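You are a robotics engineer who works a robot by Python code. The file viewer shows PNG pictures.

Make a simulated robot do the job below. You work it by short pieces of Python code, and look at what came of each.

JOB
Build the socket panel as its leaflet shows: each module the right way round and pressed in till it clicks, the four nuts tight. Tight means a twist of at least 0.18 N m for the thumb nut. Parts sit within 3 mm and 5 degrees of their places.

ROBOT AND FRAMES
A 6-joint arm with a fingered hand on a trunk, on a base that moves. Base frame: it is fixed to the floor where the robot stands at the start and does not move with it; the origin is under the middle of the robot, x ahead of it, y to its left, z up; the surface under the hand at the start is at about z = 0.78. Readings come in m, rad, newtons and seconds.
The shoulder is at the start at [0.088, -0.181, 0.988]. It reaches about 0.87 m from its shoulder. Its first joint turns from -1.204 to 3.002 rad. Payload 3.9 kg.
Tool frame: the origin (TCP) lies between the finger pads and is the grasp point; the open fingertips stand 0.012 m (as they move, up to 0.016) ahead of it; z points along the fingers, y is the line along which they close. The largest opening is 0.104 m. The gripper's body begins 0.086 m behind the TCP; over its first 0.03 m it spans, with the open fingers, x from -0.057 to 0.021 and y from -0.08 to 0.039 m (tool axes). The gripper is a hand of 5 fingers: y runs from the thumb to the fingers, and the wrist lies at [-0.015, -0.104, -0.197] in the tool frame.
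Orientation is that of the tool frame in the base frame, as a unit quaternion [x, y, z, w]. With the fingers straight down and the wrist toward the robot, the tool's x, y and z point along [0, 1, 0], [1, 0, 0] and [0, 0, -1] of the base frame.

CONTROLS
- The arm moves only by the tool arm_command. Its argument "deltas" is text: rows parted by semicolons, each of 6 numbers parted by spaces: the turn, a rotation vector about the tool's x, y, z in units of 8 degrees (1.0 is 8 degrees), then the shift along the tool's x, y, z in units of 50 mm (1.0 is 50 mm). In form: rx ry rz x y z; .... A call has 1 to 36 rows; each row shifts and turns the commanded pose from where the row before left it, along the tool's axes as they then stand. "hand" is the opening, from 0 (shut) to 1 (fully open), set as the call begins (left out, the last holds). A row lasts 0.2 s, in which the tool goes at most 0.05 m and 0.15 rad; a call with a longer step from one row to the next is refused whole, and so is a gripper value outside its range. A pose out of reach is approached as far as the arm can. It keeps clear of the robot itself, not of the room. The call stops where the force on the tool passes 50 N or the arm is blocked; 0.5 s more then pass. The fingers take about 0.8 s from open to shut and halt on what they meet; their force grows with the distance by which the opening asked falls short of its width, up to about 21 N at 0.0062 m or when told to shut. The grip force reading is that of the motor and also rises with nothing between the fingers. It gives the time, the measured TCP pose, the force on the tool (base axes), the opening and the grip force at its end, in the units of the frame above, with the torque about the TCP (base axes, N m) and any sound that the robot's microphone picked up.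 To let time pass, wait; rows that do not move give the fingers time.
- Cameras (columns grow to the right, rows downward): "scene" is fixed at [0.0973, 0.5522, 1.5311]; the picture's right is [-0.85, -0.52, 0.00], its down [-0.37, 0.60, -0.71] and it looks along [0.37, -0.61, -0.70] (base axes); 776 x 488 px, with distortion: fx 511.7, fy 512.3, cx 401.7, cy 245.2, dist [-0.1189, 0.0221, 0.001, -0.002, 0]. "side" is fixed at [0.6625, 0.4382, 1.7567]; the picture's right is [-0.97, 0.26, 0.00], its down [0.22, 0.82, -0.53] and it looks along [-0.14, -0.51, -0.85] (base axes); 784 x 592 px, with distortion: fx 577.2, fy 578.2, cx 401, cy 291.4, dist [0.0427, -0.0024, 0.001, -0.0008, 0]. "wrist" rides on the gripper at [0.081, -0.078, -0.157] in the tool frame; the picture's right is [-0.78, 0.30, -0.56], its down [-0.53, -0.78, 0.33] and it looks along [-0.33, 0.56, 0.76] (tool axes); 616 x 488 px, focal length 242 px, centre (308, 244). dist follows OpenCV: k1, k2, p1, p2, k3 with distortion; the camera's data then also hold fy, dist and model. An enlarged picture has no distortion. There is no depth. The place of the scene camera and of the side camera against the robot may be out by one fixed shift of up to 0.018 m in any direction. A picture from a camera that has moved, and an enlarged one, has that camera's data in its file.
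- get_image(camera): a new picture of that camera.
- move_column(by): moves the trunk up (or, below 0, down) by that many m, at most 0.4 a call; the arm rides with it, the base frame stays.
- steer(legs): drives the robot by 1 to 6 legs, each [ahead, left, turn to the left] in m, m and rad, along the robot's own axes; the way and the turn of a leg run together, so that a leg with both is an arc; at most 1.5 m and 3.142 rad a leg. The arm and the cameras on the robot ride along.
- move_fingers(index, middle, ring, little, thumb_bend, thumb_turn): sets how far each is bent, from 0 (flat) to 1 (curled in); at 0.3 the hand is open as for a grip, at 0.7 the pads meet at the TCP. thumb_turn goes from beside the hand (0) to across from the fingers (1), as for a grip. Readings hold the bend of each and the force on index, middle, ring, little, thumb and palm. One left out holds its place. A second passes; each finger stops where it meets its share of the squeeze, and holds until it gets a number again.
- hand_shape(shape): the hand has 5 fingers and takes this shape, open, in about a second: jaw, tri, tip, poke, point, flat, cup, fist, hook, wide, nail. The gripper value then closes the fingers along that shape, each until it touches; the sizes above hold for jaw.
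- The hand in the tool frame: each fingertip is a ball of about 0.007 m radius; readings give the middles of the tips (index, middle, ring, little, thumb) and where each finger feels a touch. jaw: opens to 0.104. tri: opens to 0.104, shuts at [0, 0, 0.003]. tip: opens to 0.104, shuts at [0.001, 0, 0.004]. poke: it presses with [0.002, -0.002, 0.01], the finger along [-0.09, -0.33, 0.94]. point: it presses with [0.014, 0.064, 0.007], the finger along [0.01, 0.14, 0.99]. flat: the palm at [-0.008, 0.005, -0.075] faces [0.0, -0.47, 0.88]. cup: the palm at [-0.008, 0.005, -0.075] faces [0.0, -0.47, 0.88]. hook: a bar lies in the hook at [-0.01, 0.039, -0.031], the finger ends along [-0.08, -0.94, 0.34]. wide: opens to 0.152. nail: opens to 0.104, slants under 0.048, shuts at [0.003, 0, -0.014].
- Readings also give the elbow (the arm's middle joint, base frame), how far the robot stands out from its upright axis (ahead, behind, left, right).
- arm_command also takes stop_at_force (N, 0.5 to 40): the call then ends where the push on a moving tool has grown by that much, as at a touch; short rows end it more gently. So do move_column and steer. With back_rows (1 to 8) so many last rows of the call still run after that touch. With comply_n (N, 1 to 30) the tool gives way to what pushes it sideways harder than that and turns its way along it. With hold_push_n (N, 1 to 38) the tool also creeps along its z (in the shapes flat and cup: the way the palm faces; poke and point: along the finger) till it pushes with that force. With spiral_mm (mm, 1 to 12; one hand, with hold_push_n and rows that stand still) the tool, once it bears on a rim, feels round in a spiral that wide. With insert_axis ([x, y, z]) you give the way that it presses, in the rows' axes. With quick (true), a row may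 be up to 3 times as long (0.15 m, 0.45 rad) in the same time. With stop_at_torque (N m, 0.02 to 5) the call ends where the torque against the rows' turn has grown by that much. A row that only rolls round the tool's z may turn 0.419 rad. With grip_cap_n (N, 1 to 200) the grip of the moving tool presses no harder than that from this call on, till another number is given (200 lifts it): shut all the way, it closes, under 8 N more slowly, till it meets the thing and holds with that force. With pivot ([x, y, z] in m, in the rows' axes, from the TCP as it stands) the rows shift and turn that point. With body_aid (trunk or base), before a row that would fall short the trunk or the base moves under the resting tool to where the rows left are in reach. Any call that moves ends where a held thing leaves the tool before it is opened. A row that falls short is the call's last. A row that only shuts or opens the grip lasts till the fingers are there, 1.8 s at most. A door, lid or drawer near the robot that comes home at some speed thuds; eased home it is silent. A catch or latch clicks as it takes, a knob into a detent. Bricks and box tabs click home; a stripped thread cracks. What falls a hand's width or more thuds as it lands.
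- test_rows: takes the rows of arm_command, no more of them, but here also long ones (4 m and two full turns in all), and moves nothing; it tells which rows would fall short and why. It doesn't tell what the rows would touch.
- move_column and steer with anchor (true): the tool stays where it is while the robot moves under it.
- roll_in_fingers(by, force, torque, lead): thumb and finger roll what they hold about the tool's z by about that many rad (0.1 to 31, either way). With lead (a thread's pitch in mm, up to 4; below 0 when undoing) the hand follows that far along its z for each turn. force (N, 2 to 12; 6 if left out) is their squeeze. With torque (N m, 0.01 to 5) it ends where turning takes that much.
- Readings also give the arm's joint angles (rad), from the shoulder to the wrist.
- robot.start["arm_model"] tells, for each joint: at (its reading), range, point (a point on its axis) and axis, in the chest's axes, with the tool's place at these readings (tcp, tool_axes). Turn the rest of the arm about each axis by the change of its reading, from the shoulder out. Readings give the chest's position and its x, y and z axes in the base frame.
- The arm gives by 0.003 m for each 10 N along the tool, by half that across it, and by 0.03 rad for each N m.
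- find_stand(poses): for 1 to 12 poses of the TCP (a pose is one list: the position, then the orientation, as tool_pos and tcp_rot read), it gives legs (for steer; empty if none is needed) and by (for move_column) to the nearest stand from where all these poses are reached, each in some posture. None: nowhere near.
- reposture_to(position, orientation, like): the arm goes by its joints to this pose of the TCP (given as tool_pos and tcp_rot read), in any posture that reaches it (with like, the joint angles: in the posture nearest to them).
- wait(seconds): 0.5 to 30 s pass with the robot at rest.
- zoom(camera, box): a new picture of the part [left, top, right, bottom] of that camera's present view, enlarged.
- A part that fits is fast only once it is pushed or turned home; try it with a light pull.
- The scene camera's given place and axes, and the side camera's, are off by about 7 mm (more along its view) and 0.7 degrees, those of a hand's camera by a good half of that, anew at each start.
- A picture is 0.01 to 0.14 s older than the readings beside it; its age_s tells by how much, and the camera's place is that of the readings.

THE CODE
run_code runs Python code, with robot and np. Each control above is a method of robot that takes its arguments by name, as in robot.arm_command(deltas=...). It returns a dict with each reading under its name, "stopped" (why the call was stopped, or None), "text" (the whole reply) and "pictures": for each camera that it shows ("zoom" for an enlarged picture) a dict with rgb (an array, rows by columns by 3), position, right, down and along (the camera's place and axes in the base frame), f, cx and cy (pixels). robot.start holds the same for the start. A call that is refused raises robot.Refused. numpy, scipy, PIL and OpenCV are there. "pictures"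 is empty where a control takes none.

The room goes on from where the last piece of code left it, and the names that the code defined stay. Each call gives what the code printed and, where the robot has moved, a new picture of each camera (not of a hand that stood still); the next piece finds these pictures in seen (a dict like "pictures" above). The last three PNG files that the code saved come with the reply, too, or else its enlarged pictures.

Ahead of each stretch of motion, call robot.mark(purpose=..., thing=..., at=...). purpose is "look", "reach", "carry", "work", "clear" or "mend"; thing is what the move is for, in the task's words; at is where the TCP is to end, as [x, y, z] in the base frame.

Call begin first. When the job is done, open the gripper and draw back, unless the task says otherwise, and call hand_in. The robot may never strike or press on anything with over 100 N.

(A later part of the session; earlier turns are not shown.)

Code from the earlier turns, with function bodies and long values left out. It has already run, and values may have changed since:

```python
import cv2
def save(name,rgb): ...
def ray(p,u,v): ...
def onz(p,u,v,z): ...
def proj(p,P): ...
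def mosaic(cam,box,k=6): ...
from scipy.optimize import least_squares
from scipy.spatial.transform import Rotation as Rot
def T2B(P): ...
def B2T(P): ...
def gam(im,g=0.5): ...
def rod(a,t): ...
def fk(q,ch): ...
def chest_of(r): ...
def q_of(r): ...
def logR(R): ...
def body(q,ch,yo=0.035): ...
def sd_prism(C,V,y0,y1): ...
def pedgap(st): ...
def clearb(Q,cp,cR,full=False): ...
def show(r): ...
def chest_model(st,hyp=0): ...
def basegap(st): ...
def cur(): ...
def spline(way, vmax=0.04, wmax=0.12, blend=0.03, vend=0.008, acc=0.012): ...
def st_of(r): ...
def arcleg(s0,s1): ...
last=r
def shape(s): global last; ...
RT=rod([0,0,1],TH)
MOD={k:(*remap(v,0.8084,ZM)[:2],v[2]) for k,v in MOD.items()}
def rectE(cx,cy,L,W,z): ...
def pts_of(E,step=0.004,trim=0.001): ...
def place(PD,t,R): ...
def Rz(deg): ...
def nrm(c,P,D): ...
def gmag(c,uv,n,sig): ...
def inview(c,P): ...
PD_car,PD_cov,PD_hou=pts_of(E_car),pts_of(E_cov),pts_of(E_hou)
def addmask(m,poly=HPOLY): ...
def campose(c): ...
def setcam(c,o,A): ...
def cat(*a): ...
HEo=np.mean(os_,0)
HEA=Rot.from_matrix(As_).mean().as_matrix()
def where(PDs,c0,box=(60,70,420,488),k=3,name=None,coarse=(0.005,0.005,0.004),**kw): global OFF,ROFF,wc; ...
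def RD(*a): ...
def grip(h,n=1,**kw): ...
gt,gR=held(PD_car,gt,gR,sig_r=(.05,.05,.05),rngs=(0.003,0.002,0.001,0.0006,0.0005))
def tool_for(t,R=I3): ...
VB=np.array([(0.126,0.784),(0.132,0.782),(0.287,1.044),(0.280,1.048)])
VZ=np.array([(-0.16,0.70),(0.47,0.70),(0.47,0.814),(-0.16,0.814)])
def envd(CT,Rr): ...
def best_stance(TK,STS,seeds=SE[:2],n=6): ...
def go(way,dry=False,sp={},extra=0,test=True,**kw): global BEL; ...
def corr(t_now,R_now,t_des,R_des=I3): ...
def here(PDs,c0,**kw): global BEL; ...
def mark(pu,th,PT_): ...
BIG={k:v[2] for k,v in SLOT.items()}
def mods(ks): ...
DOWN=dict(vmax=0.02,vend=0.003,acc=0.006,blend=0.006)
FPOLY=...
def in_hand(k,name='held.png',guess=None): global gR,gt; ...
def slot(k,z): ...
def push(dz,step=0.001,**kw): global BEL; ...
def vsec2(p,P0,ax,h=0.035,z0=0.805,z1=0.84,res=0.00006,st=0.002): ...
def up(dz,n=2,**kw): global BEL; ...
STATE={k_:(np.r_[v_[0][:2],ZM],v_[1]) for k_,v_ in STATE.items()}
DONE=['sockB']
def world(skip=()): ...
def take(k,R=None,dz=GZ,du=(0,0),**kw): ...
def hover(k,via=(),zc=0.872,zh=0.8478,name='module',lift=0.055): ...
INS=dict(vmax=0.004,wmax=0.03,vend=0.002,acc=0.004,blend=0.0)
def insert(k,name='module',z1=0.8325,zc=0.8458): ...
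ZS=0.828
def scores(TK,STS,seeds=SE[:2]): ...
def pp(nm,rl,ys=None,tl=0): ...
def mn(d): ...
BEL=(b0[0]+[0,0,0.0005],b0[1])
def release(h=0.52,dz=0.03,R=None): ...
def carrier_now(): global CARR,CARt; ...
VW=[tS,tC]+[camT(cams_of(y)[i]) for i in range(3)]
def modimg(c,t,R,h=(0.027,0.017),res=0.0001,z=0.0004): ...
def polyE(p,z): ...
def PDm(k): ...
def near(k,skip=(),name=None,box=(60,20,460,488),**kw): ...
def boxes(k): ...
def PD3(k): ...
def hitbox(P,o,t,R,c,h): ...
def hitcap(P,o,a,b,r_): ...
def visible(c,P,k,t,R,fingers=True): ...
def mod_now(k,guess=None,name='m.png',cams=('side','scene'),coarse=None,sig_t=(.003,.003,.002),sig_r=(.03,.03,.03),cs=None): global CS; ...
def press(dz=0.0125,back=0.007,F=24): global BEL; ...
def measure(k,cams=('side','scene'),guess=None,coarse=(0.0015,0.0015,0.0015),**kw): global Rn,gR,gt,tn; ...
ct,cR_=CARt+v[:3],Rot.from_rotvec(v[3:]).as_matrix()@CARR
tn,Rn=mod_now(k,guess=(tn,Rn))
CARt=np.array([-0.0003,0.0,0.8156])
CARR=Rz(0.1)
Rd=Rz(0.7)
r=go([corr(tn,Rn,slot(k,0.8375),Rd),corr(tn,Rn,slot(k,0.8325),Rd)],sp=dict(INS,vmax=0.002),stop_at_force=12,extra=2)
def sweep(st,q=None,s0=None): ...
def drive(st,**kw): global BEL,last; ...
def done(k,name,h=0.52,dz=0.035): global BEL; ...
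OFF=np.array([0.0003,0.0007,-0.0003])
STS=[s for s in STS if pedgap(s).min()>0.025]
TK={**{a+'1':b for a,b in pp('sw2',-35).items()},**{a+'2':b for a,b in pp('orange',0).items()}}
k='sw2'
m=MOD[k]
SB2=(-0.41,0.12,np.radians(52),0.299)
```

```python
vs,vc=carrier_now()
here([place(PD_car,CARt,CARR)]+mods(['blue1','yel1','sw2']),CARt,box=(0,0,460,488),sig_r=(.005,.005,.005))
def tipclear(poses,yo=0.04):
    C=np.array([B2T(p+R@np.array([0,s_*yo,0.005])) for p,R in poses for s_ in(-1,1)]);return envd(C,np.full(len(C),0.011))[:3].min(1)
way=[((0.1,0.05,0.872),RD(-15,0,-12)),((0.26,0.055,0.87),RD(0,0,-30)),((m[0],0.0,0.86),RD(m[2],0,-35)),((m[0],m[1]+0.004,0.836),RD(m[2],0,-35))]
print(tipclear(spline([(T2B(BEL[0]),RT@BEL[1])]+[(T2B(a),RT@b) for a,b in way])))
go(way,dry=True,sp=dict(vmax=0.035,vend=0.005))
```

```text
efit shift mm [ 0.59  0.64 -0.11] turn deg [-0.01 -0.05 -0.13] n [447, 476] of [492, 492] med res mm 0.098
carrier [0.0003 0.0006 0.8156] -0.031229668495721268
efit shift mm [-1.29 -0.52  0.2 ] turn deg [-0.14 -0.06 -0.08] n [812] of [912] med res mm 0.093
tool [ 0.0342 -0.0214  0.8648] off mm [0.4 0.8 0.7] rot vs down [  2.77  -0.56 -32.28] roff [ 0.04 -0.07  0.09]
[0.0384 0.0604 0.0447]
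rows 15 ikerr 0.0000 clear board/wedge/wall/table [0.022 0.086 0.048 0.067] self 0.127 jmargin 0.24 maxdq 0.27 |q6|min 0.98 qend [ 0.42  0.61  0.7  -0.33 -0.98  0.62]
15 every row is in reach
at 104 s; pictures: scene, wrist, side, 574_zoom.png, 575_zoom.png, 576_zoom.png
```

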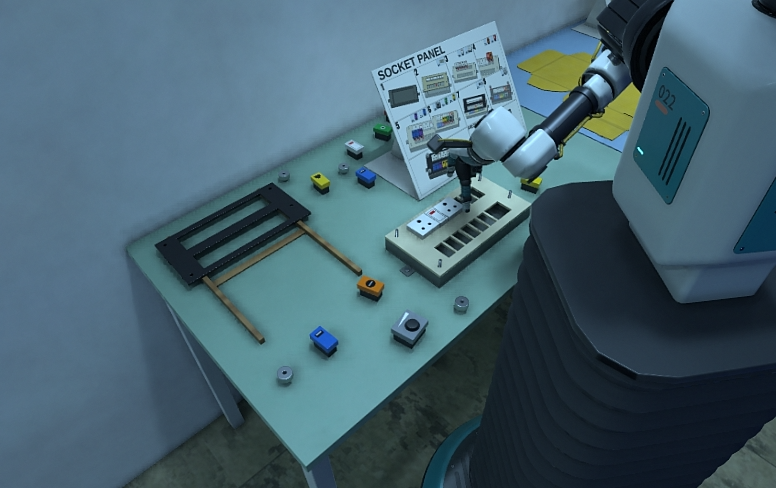

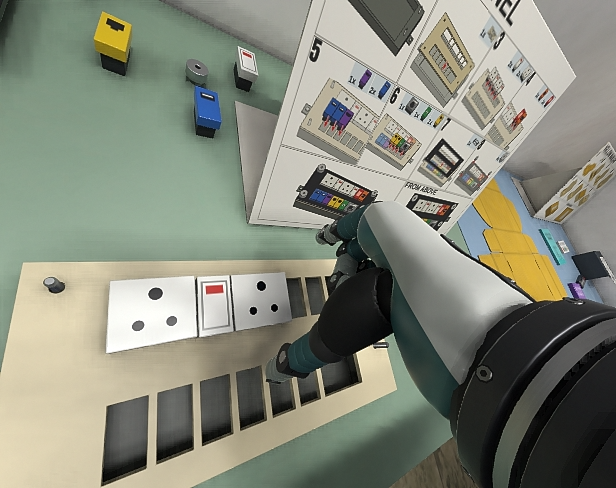

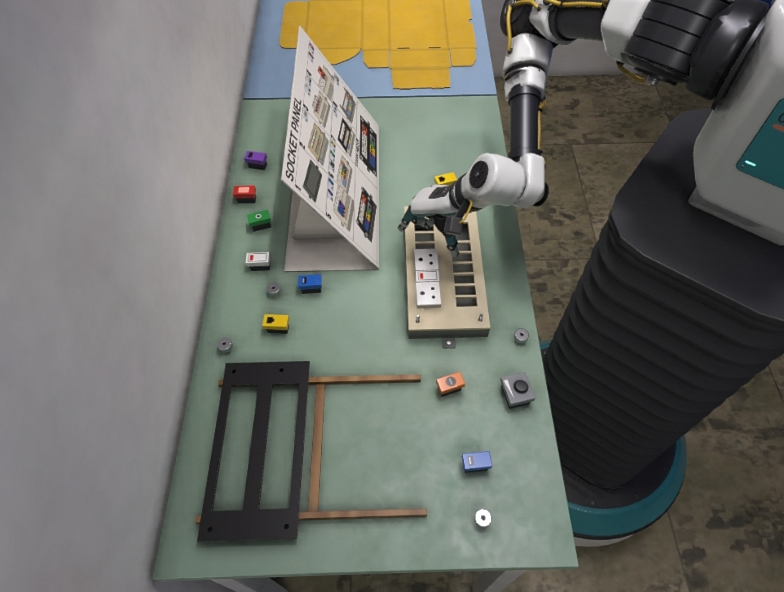

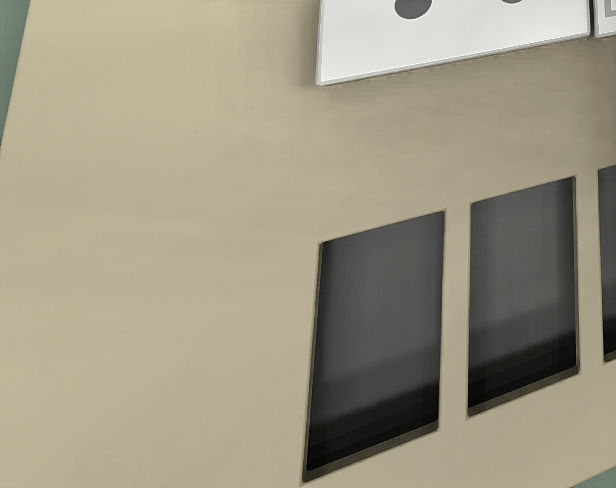

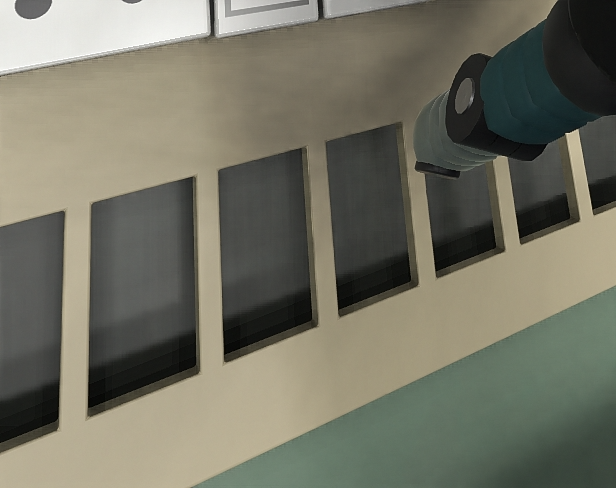

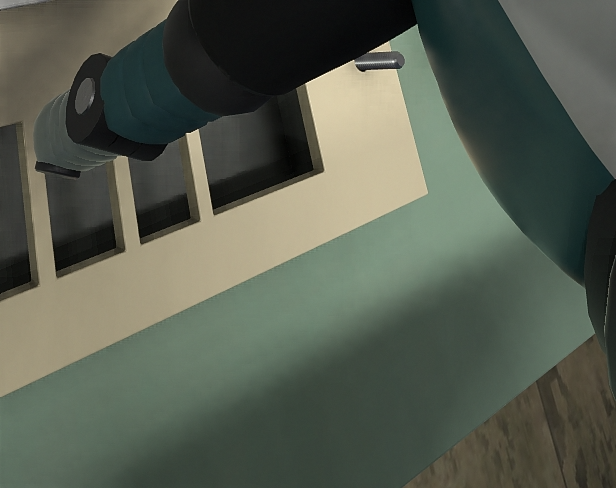

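```python
go(way,sp=dict(vmax=0.035,vend=0.005),hand=0.6,extra=1)
print(last['fingertips'])
here(mods(['sw2','sw2','green','red','purple','blue1']),STATE[k][0],box=(150,100,460,488),name='ov.png',sig_r=(.003,.003,.003))
```

```text
rows 15 ikerr 0.0000 clear board/wedge/wall/table [0.022 0.086 0.048 0.067] self 0.127 jmargin 0.24 maxdq 0.27 |q6|min 0.98 qend [ 0.42  0.61  0.7  -0.33 -0.98  0.62]
t 110.5 stop None T [ 0.3719 -0.023   0.8349] F [-0.2, -0.8, -0.8] M [0.02, 0.01, 0.03] w 0.0614 ff [0.0, 0.1, 0.1, 0.0, 0.0, 0.0]
   read-bel mm [ 1.  -0.8 -0.4] deg [-0.32  0.14 -0.26]
[[0.0002, 0.0386, 0.0043], [-0.0089, -0.0037, -0.0472], [-0.0241, -0.0065, -0.0548], [-0.0358, -0.0079, -0.0609], [0.0001, -0.039, 0.0029]]
efit shift mm [ 0.2  -1.09  0.65] turn deg [ 0.1  -0.12 -0.01] n [562] of [564] med res mm 0.080
tool [ 0.3717 -0.0218  0.8343] off mm [-0.2  1.2 -0.6] rot vs down [-35.26  -0.22   1.38] roff [0.05 0.06 0.08]
at 110 s; pictures: scene, wrist, side, ov.png
```

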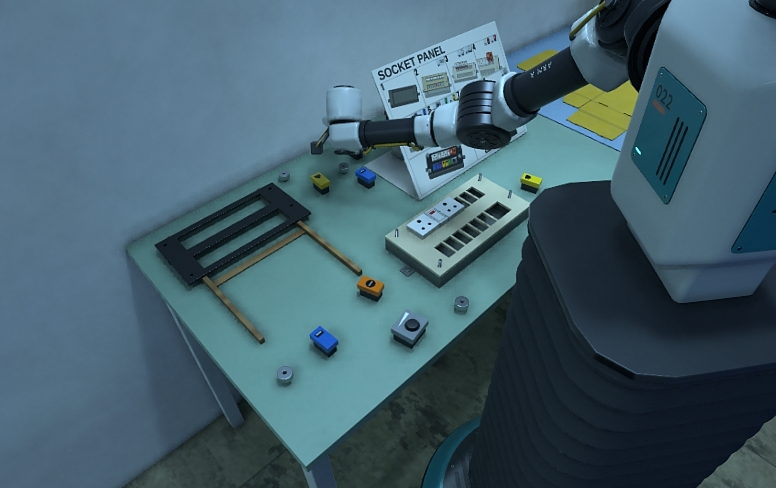

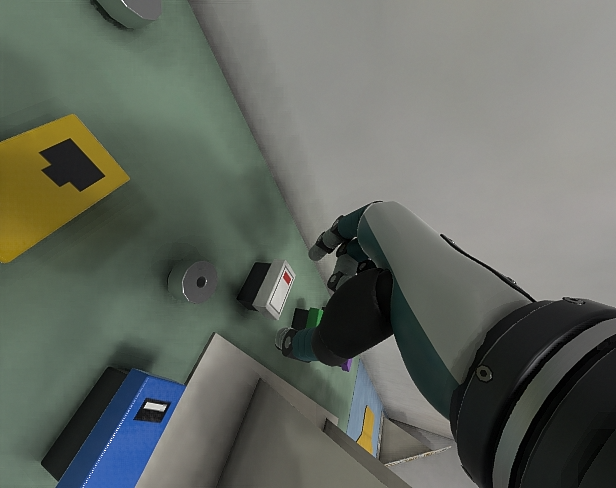

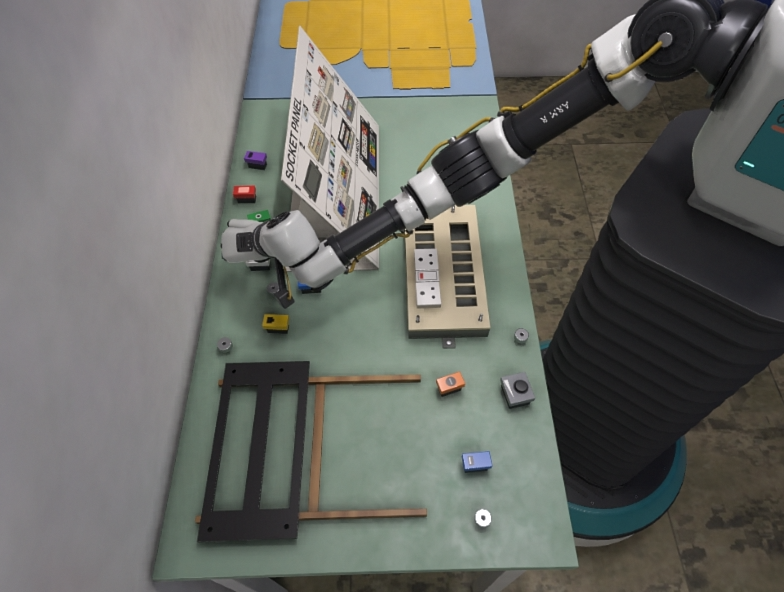

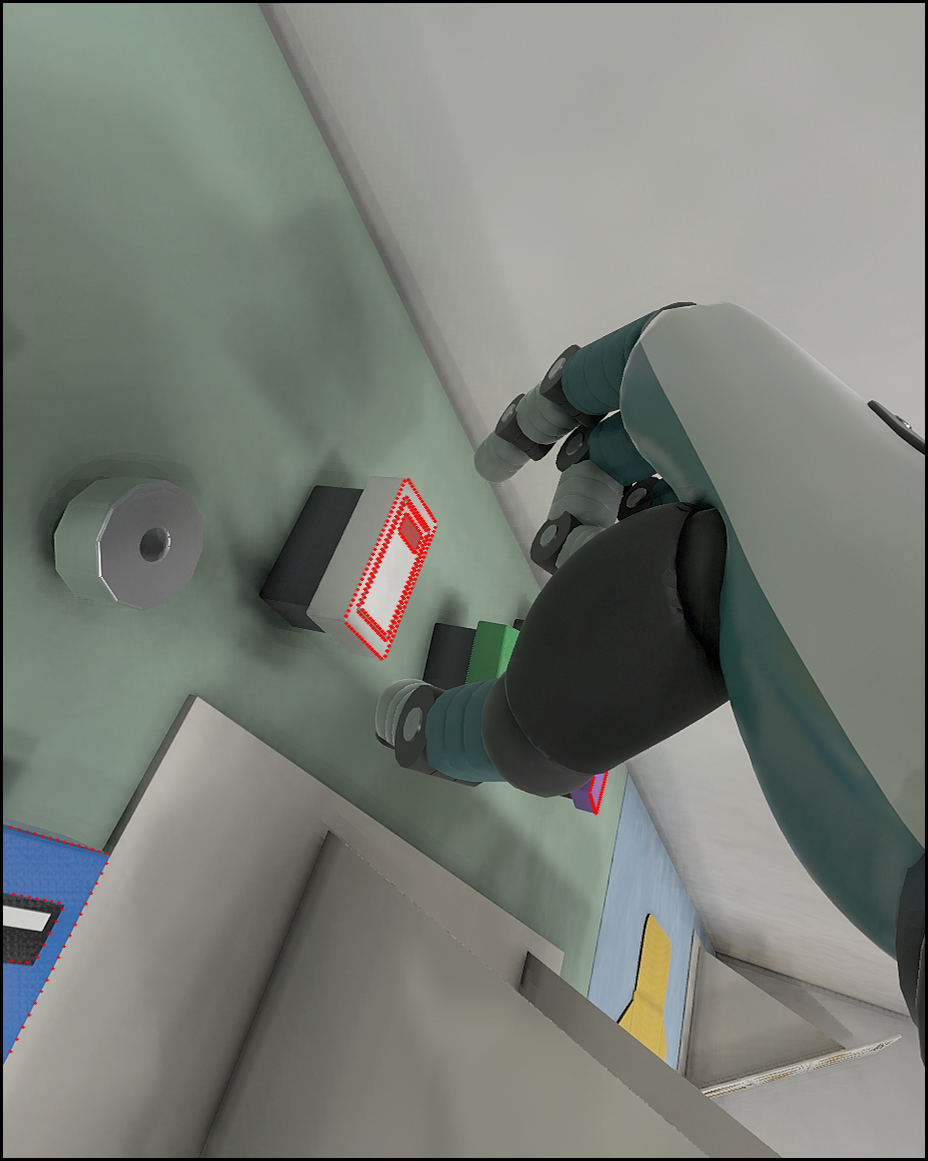

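```python
g8=setcam(mosaic('wrist',[195,320,420,488],4),*campose(wc));im=gam(g8['rgb'],0.7).copy()
s_=928/wc['rgb'].shape[1]
for uv in[(196,697),(330,832),(565,950),(527,953),(521,988),(200,1155)]:
    print(uv,onz(wc,uv[0]/s_,uv[1]/s_,0.7835))
for Y_ in(-0.093,-0.35):
    for a,b in(((0.311,Y_,0.7835),(0.277,Y_,1.027)),):
        uv=proj(g8,np.linspace(a,b,30))
        for u,w_ in uv: cv2.circle(im,(int(u),int(w_)),2,(255,0,0),-1)
save('g8.png',im)
for uv,Y_ in[((710,1157),-0.093),((780,1157),-0.35)]:
    o,d=ray(wc,uv[0]/s_,uv[1]/s_);print(o+d*(Y_-o[1])/d[1])
```

```text
(196, 697) [ 0.321  -0.0085  0.7835]
(330, 832) [ 0.311  -0.0914  0.7835]
(565, 950) [ 0.3217 -0.4215  0.7835]
(527, 953) [ 0.3095 -0.3379  0.7835]
(521, 988) [ 0.2938 -0.3416  0.7835]
(200, 1155) [ 0.235  -0.0899  0.7835]
[ 0.2766 -0.093   0.9018]
[ 0.2714 -0.35    0.9141]
at 110 s; pictures: g8.png
```

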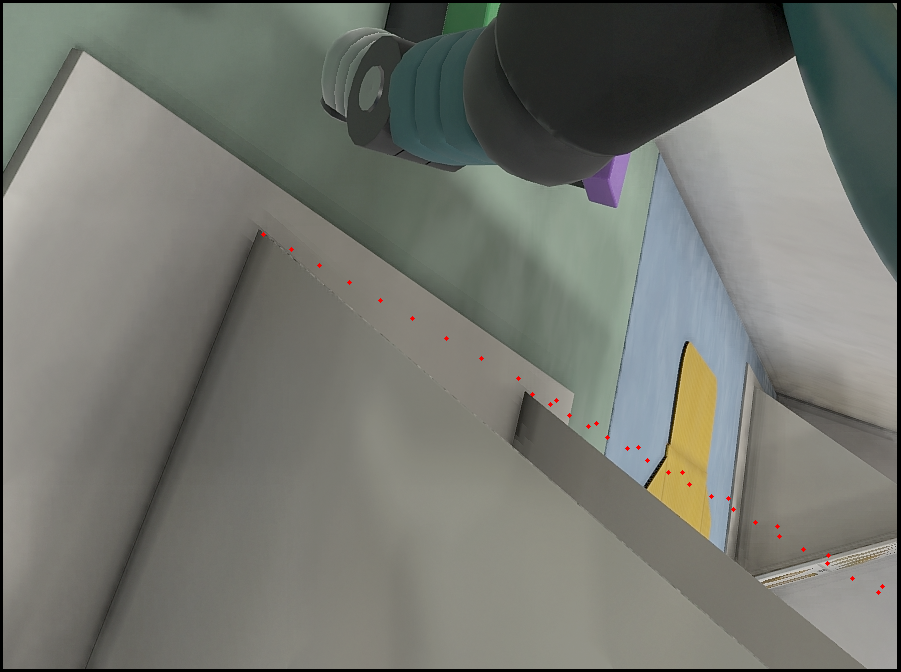

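```python
VS=np.array([(0.135,0.782),(0.313,0.782),(0.262,1.0)])
def envd(CT,Rr):
    return np.stack([sd_prism(CT,VB,-0.428,-0.006)-Rr,sd_prism(CT,VS,-0.345,-0.089)-Rr,0.467-CT[:,0]-Rr,sd_prism(CT,VZ,-1.5,0.543)-Rr])
def take(k,R=None,dep=0.0006,du=(0,0),**kw):
    t_,R_=STATE[k];R=R_@RD() if R is None else R;p=t_+R_@[du[0],du[1],-dep]-R@[0,0,0.0036]
    go([(p+[0,0,0.012],R),(p,R)],sp=DOWN);grip(0.0,**kw)
take(k,RD(m[2],0,-35),dep=0.001)
w=setcam(addmask(mosaic('wrist',[235,215,375,345],4),FPOLY),HEo,HEA)
def in_hand(k,guess=None,name='held.png'):
    global gt,gR,wc
    w=setcam(addmask(mosaic('wrist',[235,215,375,345],4),FPOLY),BEL[0]+BEL[1]@HEo,BEL[1]@HEA)
    t_,R_=mod_now(k,guess=STATE[k] if guess is None else guess,cs=[w],coarse=(0.002,0.002,0.001),sig_t=(.002,.002,.0007),sig_r=(.02,.02,.02),name=name)
    gt,gR=BEL[1].T@(t_-BEL[0]),BEL[1].T@R_;print('in hand',gt,'moved mm',((t_-STATE[k][0])*1000).round(1),np.degrees(logR(R_@STATE[k][1].T)).round(1))
in_hand(k)
```

```text
rows 3 ikerr 0.0000 clear board/wedge/wall/table [0.032 0.082 0.048 0.044] self 0.155 jmargin 0.52 maxdq 0.05 |q6|min 0.88 qend [ 0.47  0.59  0.56 -0.39 -0.88  0.67]
t 111.6 stop None T [ 0.3708 -0.0233  0.8141] F [1.1, -0.4, 0.1] M [0.0, 0.01, 0.02] w 0.0614 ff [0.0, 0.1, 0.1, 0.0, 0.1, 0.1]
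   read-bel mm [-0.5  1.1  1.1] deg [ 0.2  -0.27  0.15]
t 113.3 stop None T [ 0.3711 -0.0233  0.8136] F [0.1, 0.3, 1.0] M [0.02, -0.02, 0.0] w 0.0365 ff [19.5, 0.1, 0.0, 0.0, 19.7, 0.0]
   mean force : [-0.11, -0.03, 0.11]
   touch : [[-0.0011, 0.0218, 0.0035], None, None, None, [0.0007, -0.0238, 0.0023]]
   tips [[-0.0011, 0.0253, 0.0034], [-0.0089, -0.0037, -0.054], [-0.0005, -0.0286, 0.0033]] gripF 20.6
efit shift mm [-2.55  3.68  2.12] turn deg [-0.05 -0.2  -1.36] n [319] of [329] med res mm 0.117
module [ 0.3694 -0.0229  0.813 ] off slot mm [333.09  15.46] bottom [333.28  15.42] deg [-0.08 -0.36 -1.1 ]
in hand [-0.0001 -0.0018 -0.0007] moved mm [-1.8  2.4  2.5] [-0.1 -0.4 -2.7]
at 113 s; pictures: scene, wrist, side, held.png
```

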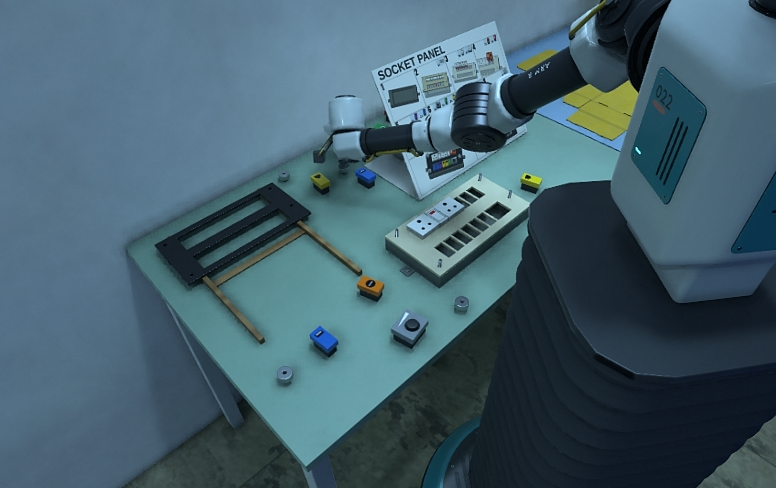

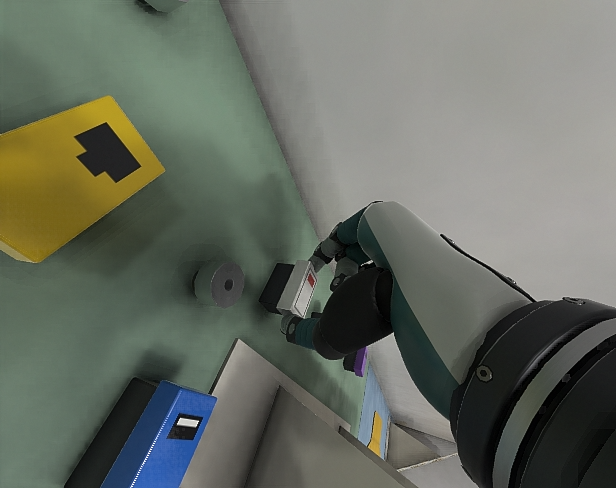

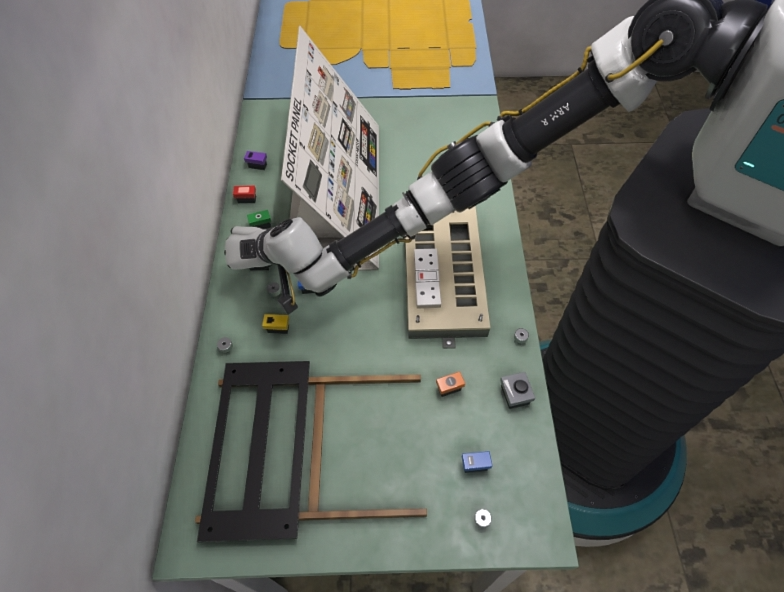

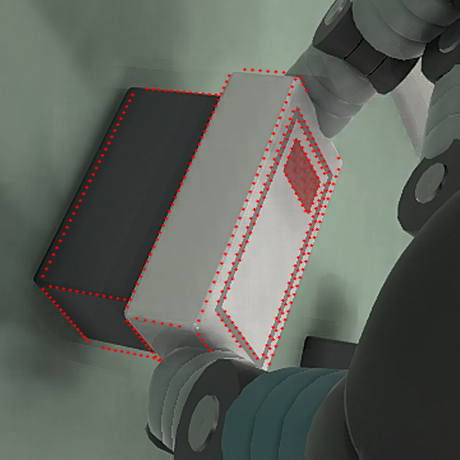

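```python
gt,gR=BEL[1].T@(STATE[k][0]+[-0.0012,0,0]-BEL[0]),BEL[1].T@STATE[k][1]
mark('carry','switch module',slot(k,0.83))
way=[(BEL[0]+[0,0.012,0.04],BEL[1]),tool_for((0.33,0.045,0.868)),tool_for((0.12,0.045,0.872)),tool_for(slot(k,0.868),CARR),tool_for(slot(k,0.861),CARR)]
go(way,sp=dict(vmax=0.035,vend=0.004,acc=0.008,blend=0.03))
measure(k,coarse=(0.003,0.003,0.003))
```

```text
rows 17 ikerr 0.0000 clear board/wedge/wall/table [0.034 0.087 0.048 0.057] self 0.096 jmargin 0.31 maxdq 0.17 |q6|min 0.94 qend [-0.6   0.42  2.11 -0.49 -1.66  0.92]
t 117.8 stop None T [ 0.037  -0.0382  0.8618] F [-0.3, 0.7, -1.0] M [-0.05, 0.0, -0.01] w 0.0365 ff [19.9, 0.0, 0.1, 0.0, 20.0, 0.1]
   touch : [[-0.0012, 0.0223, 0.0043], None, None, None, [-0.0015, -0.0233, 0.0031]]
   read-bel mm [-0.7 -0.7 -1.7] deg [ 0.04 -0.03  0.11]
efit shift mm [-0.32 -1.59  0.2 ] turn deg [ 0.11 -0.05 -0.02] n [358] of [472] med res mm 0.072
tool [ 0.0363 -0.0367  0.8608] off mm [-0.7  1.6 -1. ] rot vs down [-34.99  -0.08   0.08] roff [-0.04 -0.02  0.02]
efit shift mm [-0.35  0.57  0.21] turn deg [ 0.43  0.   -0.18] n [126, 246, 305] of [270, 299, 325] med res mm 0.198
module [ 0.0364 -0.0398  0.8599] off slot mm [ 0.13 -1.38] bottom [ 0.24 -1.73] deg [-0.67 -0.21 -0.34]
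at 118 s; pictures: scene, wrist, side, m.png
```

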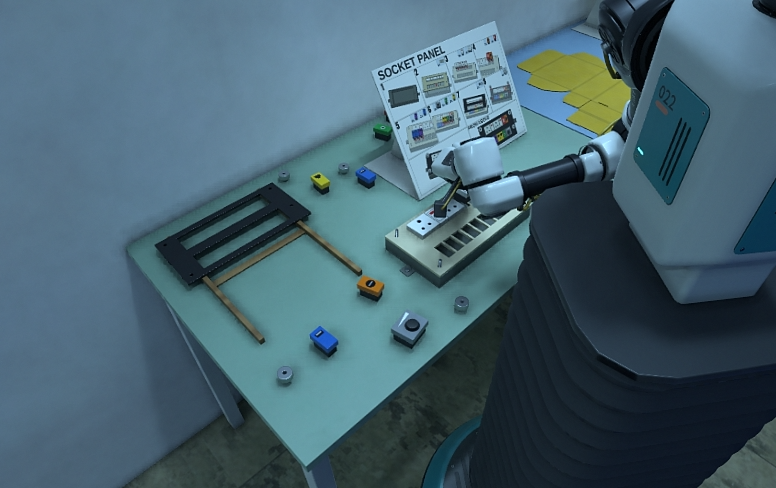

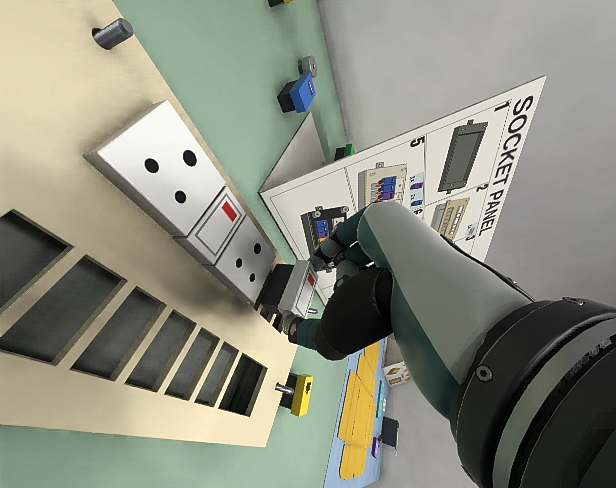

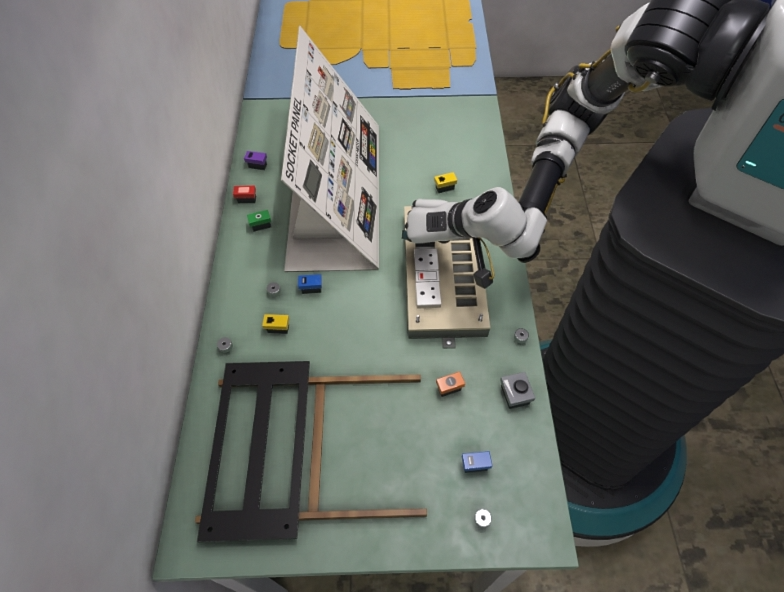

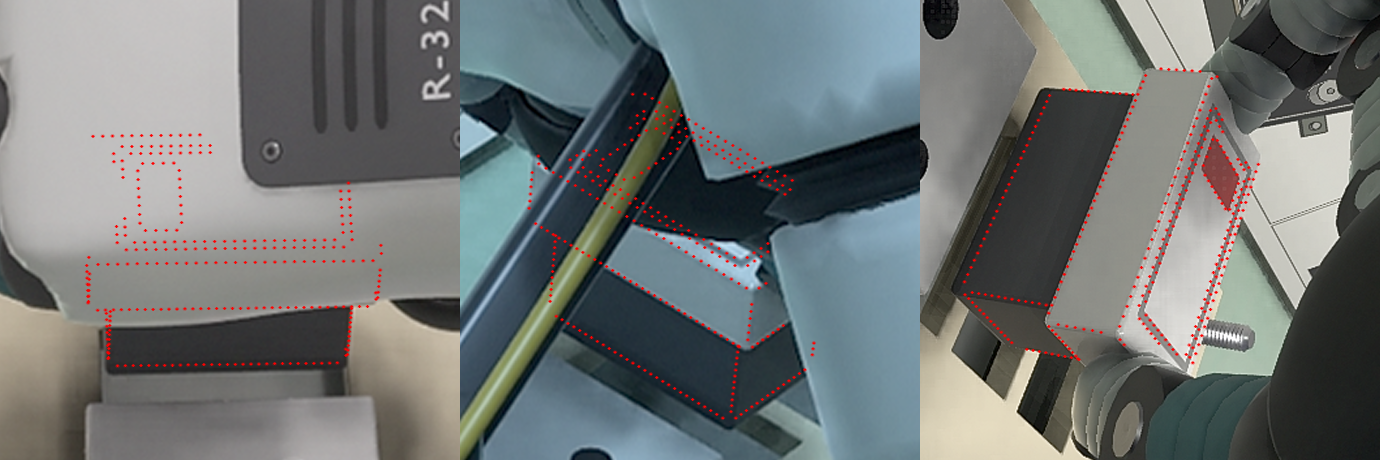

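```python
INIT={q:STATE[q] for q in('blue1','yel1','yel2','orange','green','blue2','red','purple')}
def edge_res(c,P,D,rg=0.0016):
    uv,n=nrm(c,P,D);ppm=c['f']/((P-c['position'])@c['along']);s_=np.linspace(-1,1,65)[None]*(rg*ppm[:,None])
    g=gmag(c,uv[:,None]+s_[...,None]*n[:,None],np.repeat(n[:,None],65,1),1.0).mean(0);i=np.argmax(g);return s_[:,i].mean(),n.mean(0),g[i]
A_=[];b_=[]
for q,(t_,R_) in INIT.items():
    for ci,c in enumerate(VW[:4]):
        if (q in('red','purple') and ci>0) or (q in('green','blue2') and ci>1): continue
        def geo(x_):
            L,W,H=x_;E=rectE(0,0,L,W,-H)+[(np.array([a*L/2,b*W/2,-0.014]),np.array([a*L/2,b*W/2,-0.028])) for a in(1,-1) for b in(1,-1)];return [place(pts_of([e],0.001,0.002),t_,R_) for e in E]
        x0=np.array([0.0373,0.0193,0.0298]);G=geo(x0);o=(np.array(c['position'])-t_)@R_
        for ei,(P,D) in enumerate(G):
            ok=inview(c,P)
            for cc,h in boxes(q): ok&=~hitbox(P,np.array(c['position']),t_,R_,cc,h-[0.0006,0.0006,0.0006] if cc[2]<-0.01 else h+0.001)
            if ok.sum()<5: continue
            l=((P-t_)@R_).mean(0)
            if ei>=4 and (l[0]*o[0]>0)==(l[1]*o[1]>0): continue
            s_,n,g=edge_res(c,P[ok],D[ok])
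            if g<0.05: continue
            J=[]
            for j in range(3):
                P2=geo(x0+np.eye(3)[j]*1e-5)[ei][0]
                J.append((proj(c,P2.mean(0))-proj(c,P.mean(0)))@n/1e-5)
            ppm=c['f']/((t_-c['position'])@c['along']);A_.append(np.array(J)/ppm);b_.append(s_/ppm)
A_,b_=np.array(A_),np.array(b_);s=least_squares(lambda d:(A_@d-b_*1000),np.zeros(3),loss='cauchy',f_scale=0.15);print(len(b_),x0*1000+s.x,np.median(np.abs(s.fun)))
save('a.png',gam(CS[2]['rgb'],0.6))
```

```text
59 [37.4001 19.6264 32.0925] 0.10387801500204685
at 118 s; pictures: a.png
```

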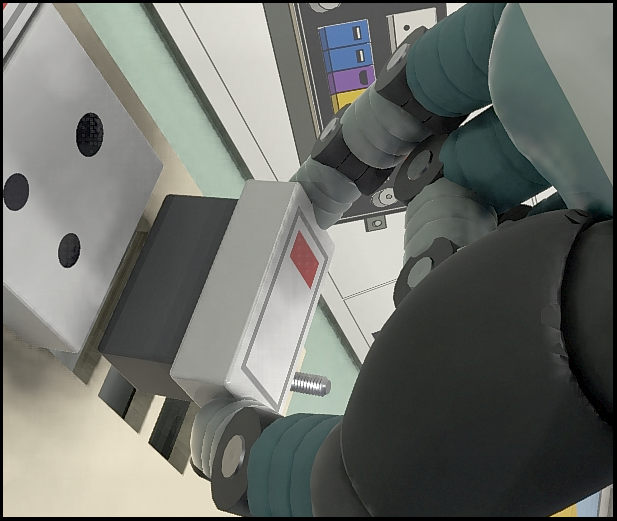

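```python
def boxes(k): 
    w=0.0508 if BIG[k] else 0.0248
    return [(np.array([0,0,-0.006]),np.array([0.0224,w/2,0.006])),(np.array([0,0,-0.022]),np.array([0.0188,w/2-0.0025,0.010]))]
def PD3(k):
    (c1,h1),(c2,h2)=boxes(k);E=rectE(0,0,2*h1[0]-0.0003,2*h1[1]-0.0003,-0.0118)+rectE(0,0,2*h2[0]-0.0002,2*h2[1]-0.0002,-0.032)
    for a in(1,-1):
        for b in(1,-1):
            E+=[(np.array([a*(h2[0]-.0001),b*(h2[1]-.0001),-0.013]),np.array([a*(h2[0]-.0001),b*(h2[1]-.0001),-0.031])),(np.array([a*(h1[0]-.0001),b*(h1[1]-.0001),-0.001]),np.array([a*(h1[0]-.0001),b*(h1[1]-.0001),-0.011]))]
    return cat(PDm(k),pts_of(E,0.0012,0.0008))
_visible=visible
def visible(c,P,k,t,R,fingers=True):
    ok=_visible(c,P,k,t,R,fingers);o=np.array(c['position'])
    if np.linalg.norm(o-t)>0.4:
        C_,R_,p_,_=body(q_of(last),chest_of(last));C_=B2T(C_)+BEL[0]-B2T(p_)
        for cc,r_ in zip(C_,R_): ok&=~hitcap(P,o,cc,cc,r_*0.95)
    return ok
tn,Rn=mod_now(k,guess=(tn,Rn),cs=CS)
```

```text
efit shift mm [ 0.03 -0.03 -0.09] turn deg [-0.42 -0.06  0.26] n [54, 24, 324] of [67, 27, 331] med res mm 0.116
module [ 0.0364 -0.0397  0.86  ] off slot mm [ 0.18 -1.27] bottom [ 0.2  -1.98] deg [-1.36 -0.04  0.26]
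at 118 s; pictures: m.png
```

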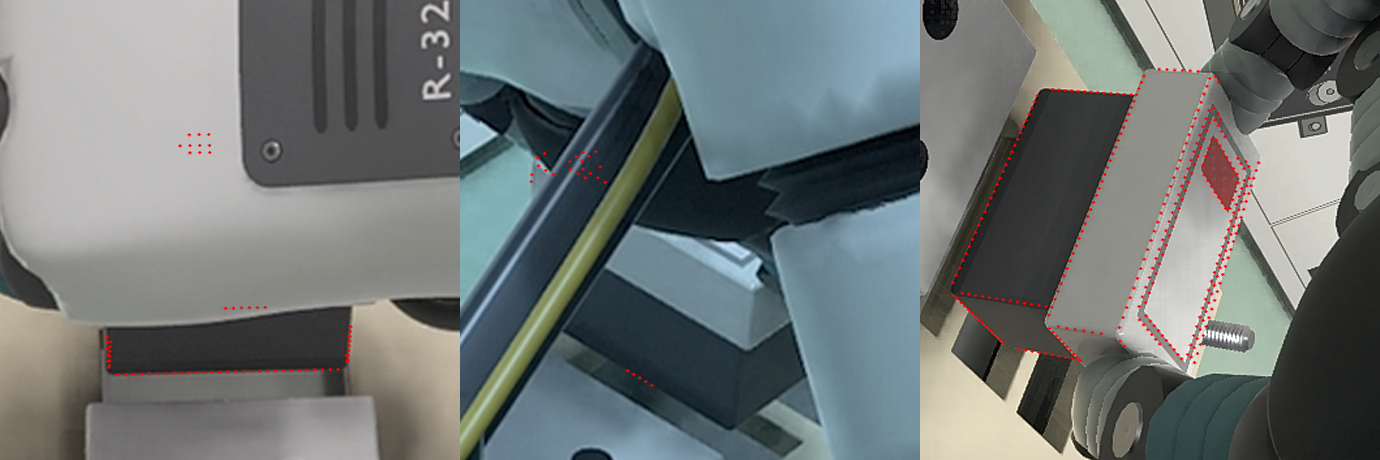

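```python
vis_arm=visible
def vis_low(zlim):
    def f(c,P,k,t,R,fingers=True):
        ok=_visible(c,P,k,t,R,fingers)
        if np.linalg.norm(np.array(c['position'])-t)>0.4: ok&=((P-t)@R)[:,2]<zlim[c['cam']]
        return ok
    return f
visible=vis_low({'side':-0.02,'scene':-0.0115})
tn,Rn=mod_now(k,guess=(tn,Rn),cs=CS)
go([corr(tn,Rn,slot(k,0.855),CARR),corr(tn,Rn,slot(k,0.850),CARR)],sp=INS,stop_at_force=4)
measure(k,guess=(slot(k,0.850),CARR),coarse=(0.001,0.001,0.001))
```

```text
efit shift mm [-0.24  0.74  0.24] turn deg [-0.8   0.07  0.1 ] n [55, 109, 319] of [57, 116, 329] med res mm 0.091
module [ 0.0364 -0.0394  0.86  ] off slot mm [ 0.17 -1.02] bottom [ 0.2  -1.97] deg [-1.81 -0.05  0.32]
rows 3 ikerr 0.0000 clear board/wedge/wall/table [0.083 0.12  0.382 0.084] self 0.105 jmargin 0.37 maxdq 0.01 |q6|min 1.61 qend [-0.61  0.42  2.09 -0.48 -1.61  0.95]
t 118.9 stop None T [ 0.0356 -0.0381  0.852 ] F [-0.4, -0.1, -0.4] M [0.02, -0.03, 0.0] w 0.0363 ff [20.0, 0.0, 0.0, 0.1, 20.0, 0.1]
   touch : [[-0.0005, 0.0223, 0.0042], None, None, None, [-0.0008, -0.0233, 0.0034]]
   read-bel mm [-1.2 -0.8  0.2] deg [ 0.26 -0.13 -0.28]
efit shift mm [ 0.56 -0.95  0.22] turn deg [ 0.08 -0.11 -0.03] n [369] of [465] med res mm 0.070
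tool [ 0.0358 -0.0346  0.8512] off mm [ 0.2  3.4 -0.8] rot vs down [-33.02   0.15  -0.45] roff [-0.09  0.14  0.04]
efit shift mm [-0.45  0.97  0.46] turn deg [-0.3   0.13 -0.27] n [15, 74, 277] of [15, 77, 283] med res mm 0.136
module [ 0.0358 -0.0374  0.8504] off slot mm [-0.45  1.02] bottom [-0.44  1.34] deg [ 0.61 -0.02 -0.53]
at 119 s; pictures: scene, wrist, side, m.png
```

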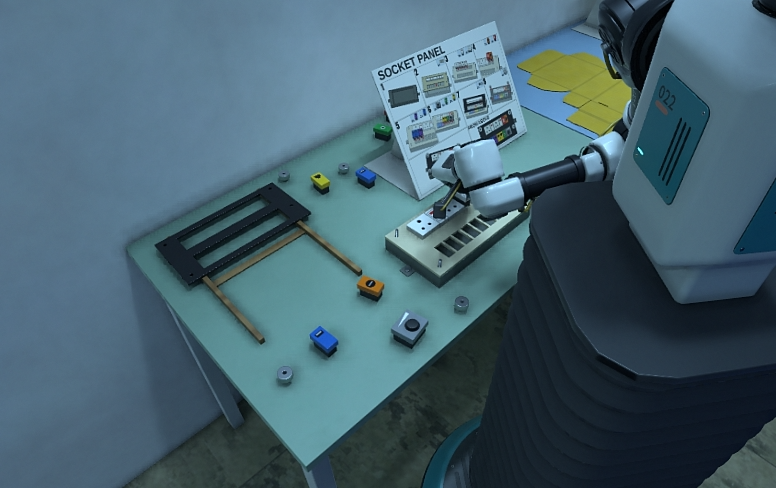

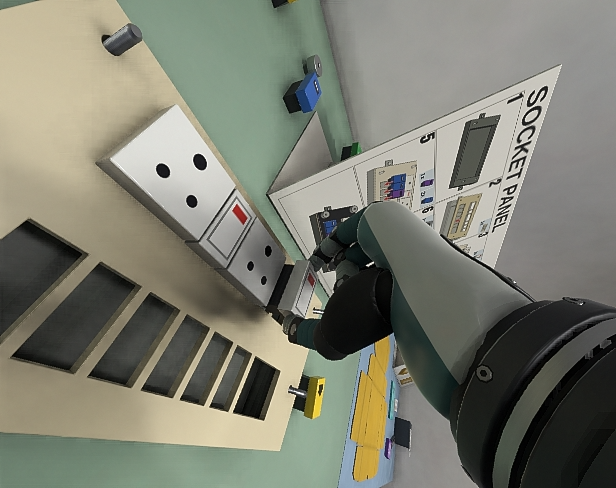

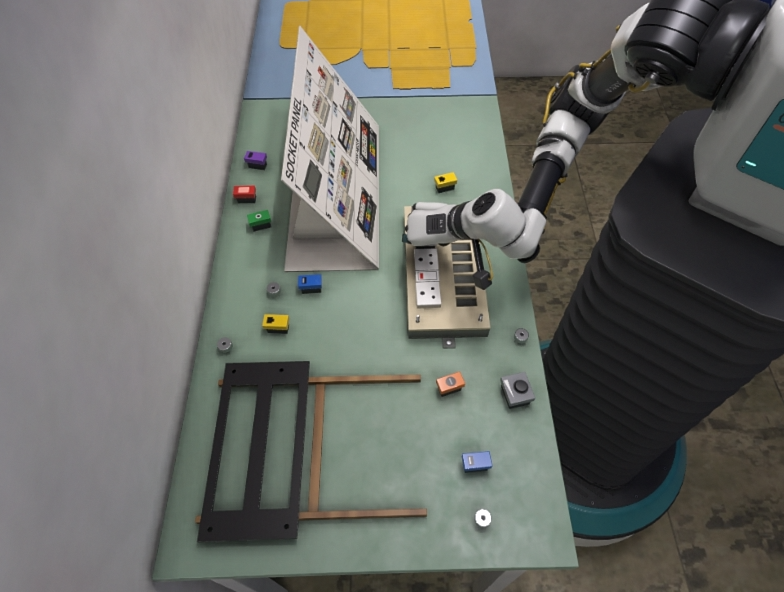

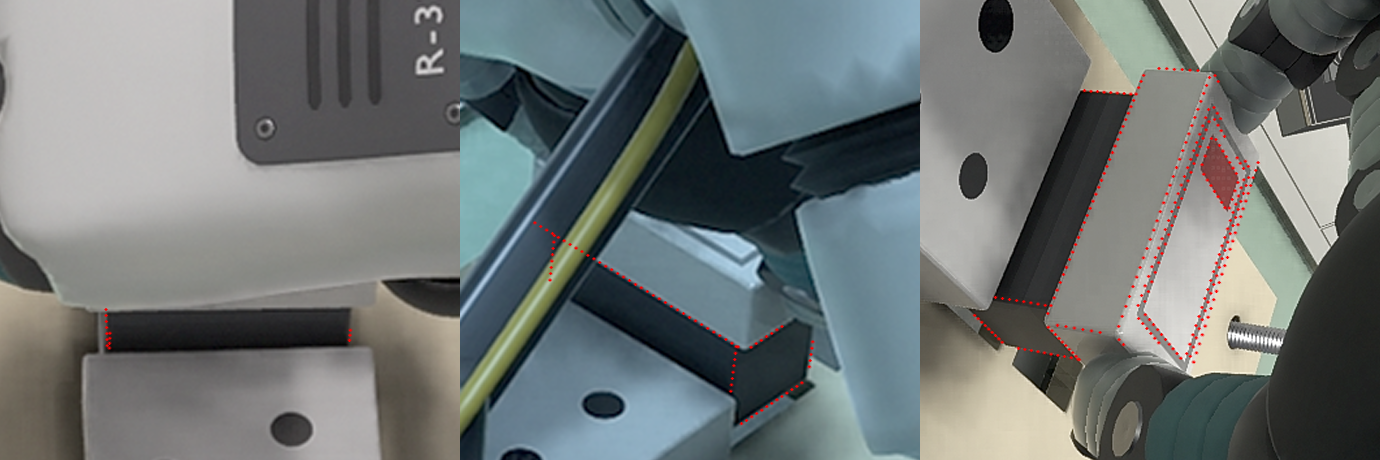

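```python
def nudge(k,z,Rd=None,rot=1.0,F=4):
    # bring the body's lower end over the window
    Rd=CARR if Rd is None else Rd;Rd=Rot.from_rotvec(rot*logR(Rd@Rn.T)).as_matrix()@Rn;b=Rd@[0,0,-0.024]
    return go([corr(tn,Rn,slot(k,z)-b*[1,1,0],Rd)],sp=INS,stop_at_force=F)
nudge(k,0.8486,Rz(0.3),rot=0.6)
measure(k,guess=(slot(k,0.8486),CARR),coarse=(0.001,0.001,0.001))
```

```text
rows 1 ikerr 0.0000 clear board/wedge/wall/table [0.083 0.119 0.382 0.082] self 0.105 jmargin 0.40 maxdq 0.00 |q6|min 1.61 qend [-0.61  0.41  2.09 -0.49 -1.61  0.95]
t 119.5 stop None T [ 0.0374 -0.0385  0.8516] F [0.0, 0.0, 0.4] M [0.0, -0.01, 0.0] w 0.0368 ff [20.1, 0.0, 0.0, 0.1, 20.3, 0.1]
   touch : [[-0.0008, 0.0218, 0.0043], None, None, None, [-0.0001, -0.0229, 0.003]]
   read-bel mm [1.4 0.6 1.4] deg [-0.09 -0.47  0.03]
efit shift mm [ 0.16 -1.04  0.28] turn deg [ 0.   -0.18  0.09] n [357] of [462] med res mm 0.067
tool [ 0.0363 -0.0363  0.8499] off mm [-1.2  2.2 -1.7] rot vs down [-33.2   -0.31   0.08] roff [0.28 0.17 0.09]
efit shift mm [-0.27  0.72  0.29] turn deg [-0.6   0.14 -0.1 ] n [16, 62, 259] of [16, 68, 276] med res mm 0.113
module [ 0.0364 -0.0385  0.8488] off slot mm [ 0.13 -0.15] bottom [0.57 0.08] deg [ 0.45 -0.84 -0.8 ]
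at 119 s; pictures: scene, wrist, side, m.png
```

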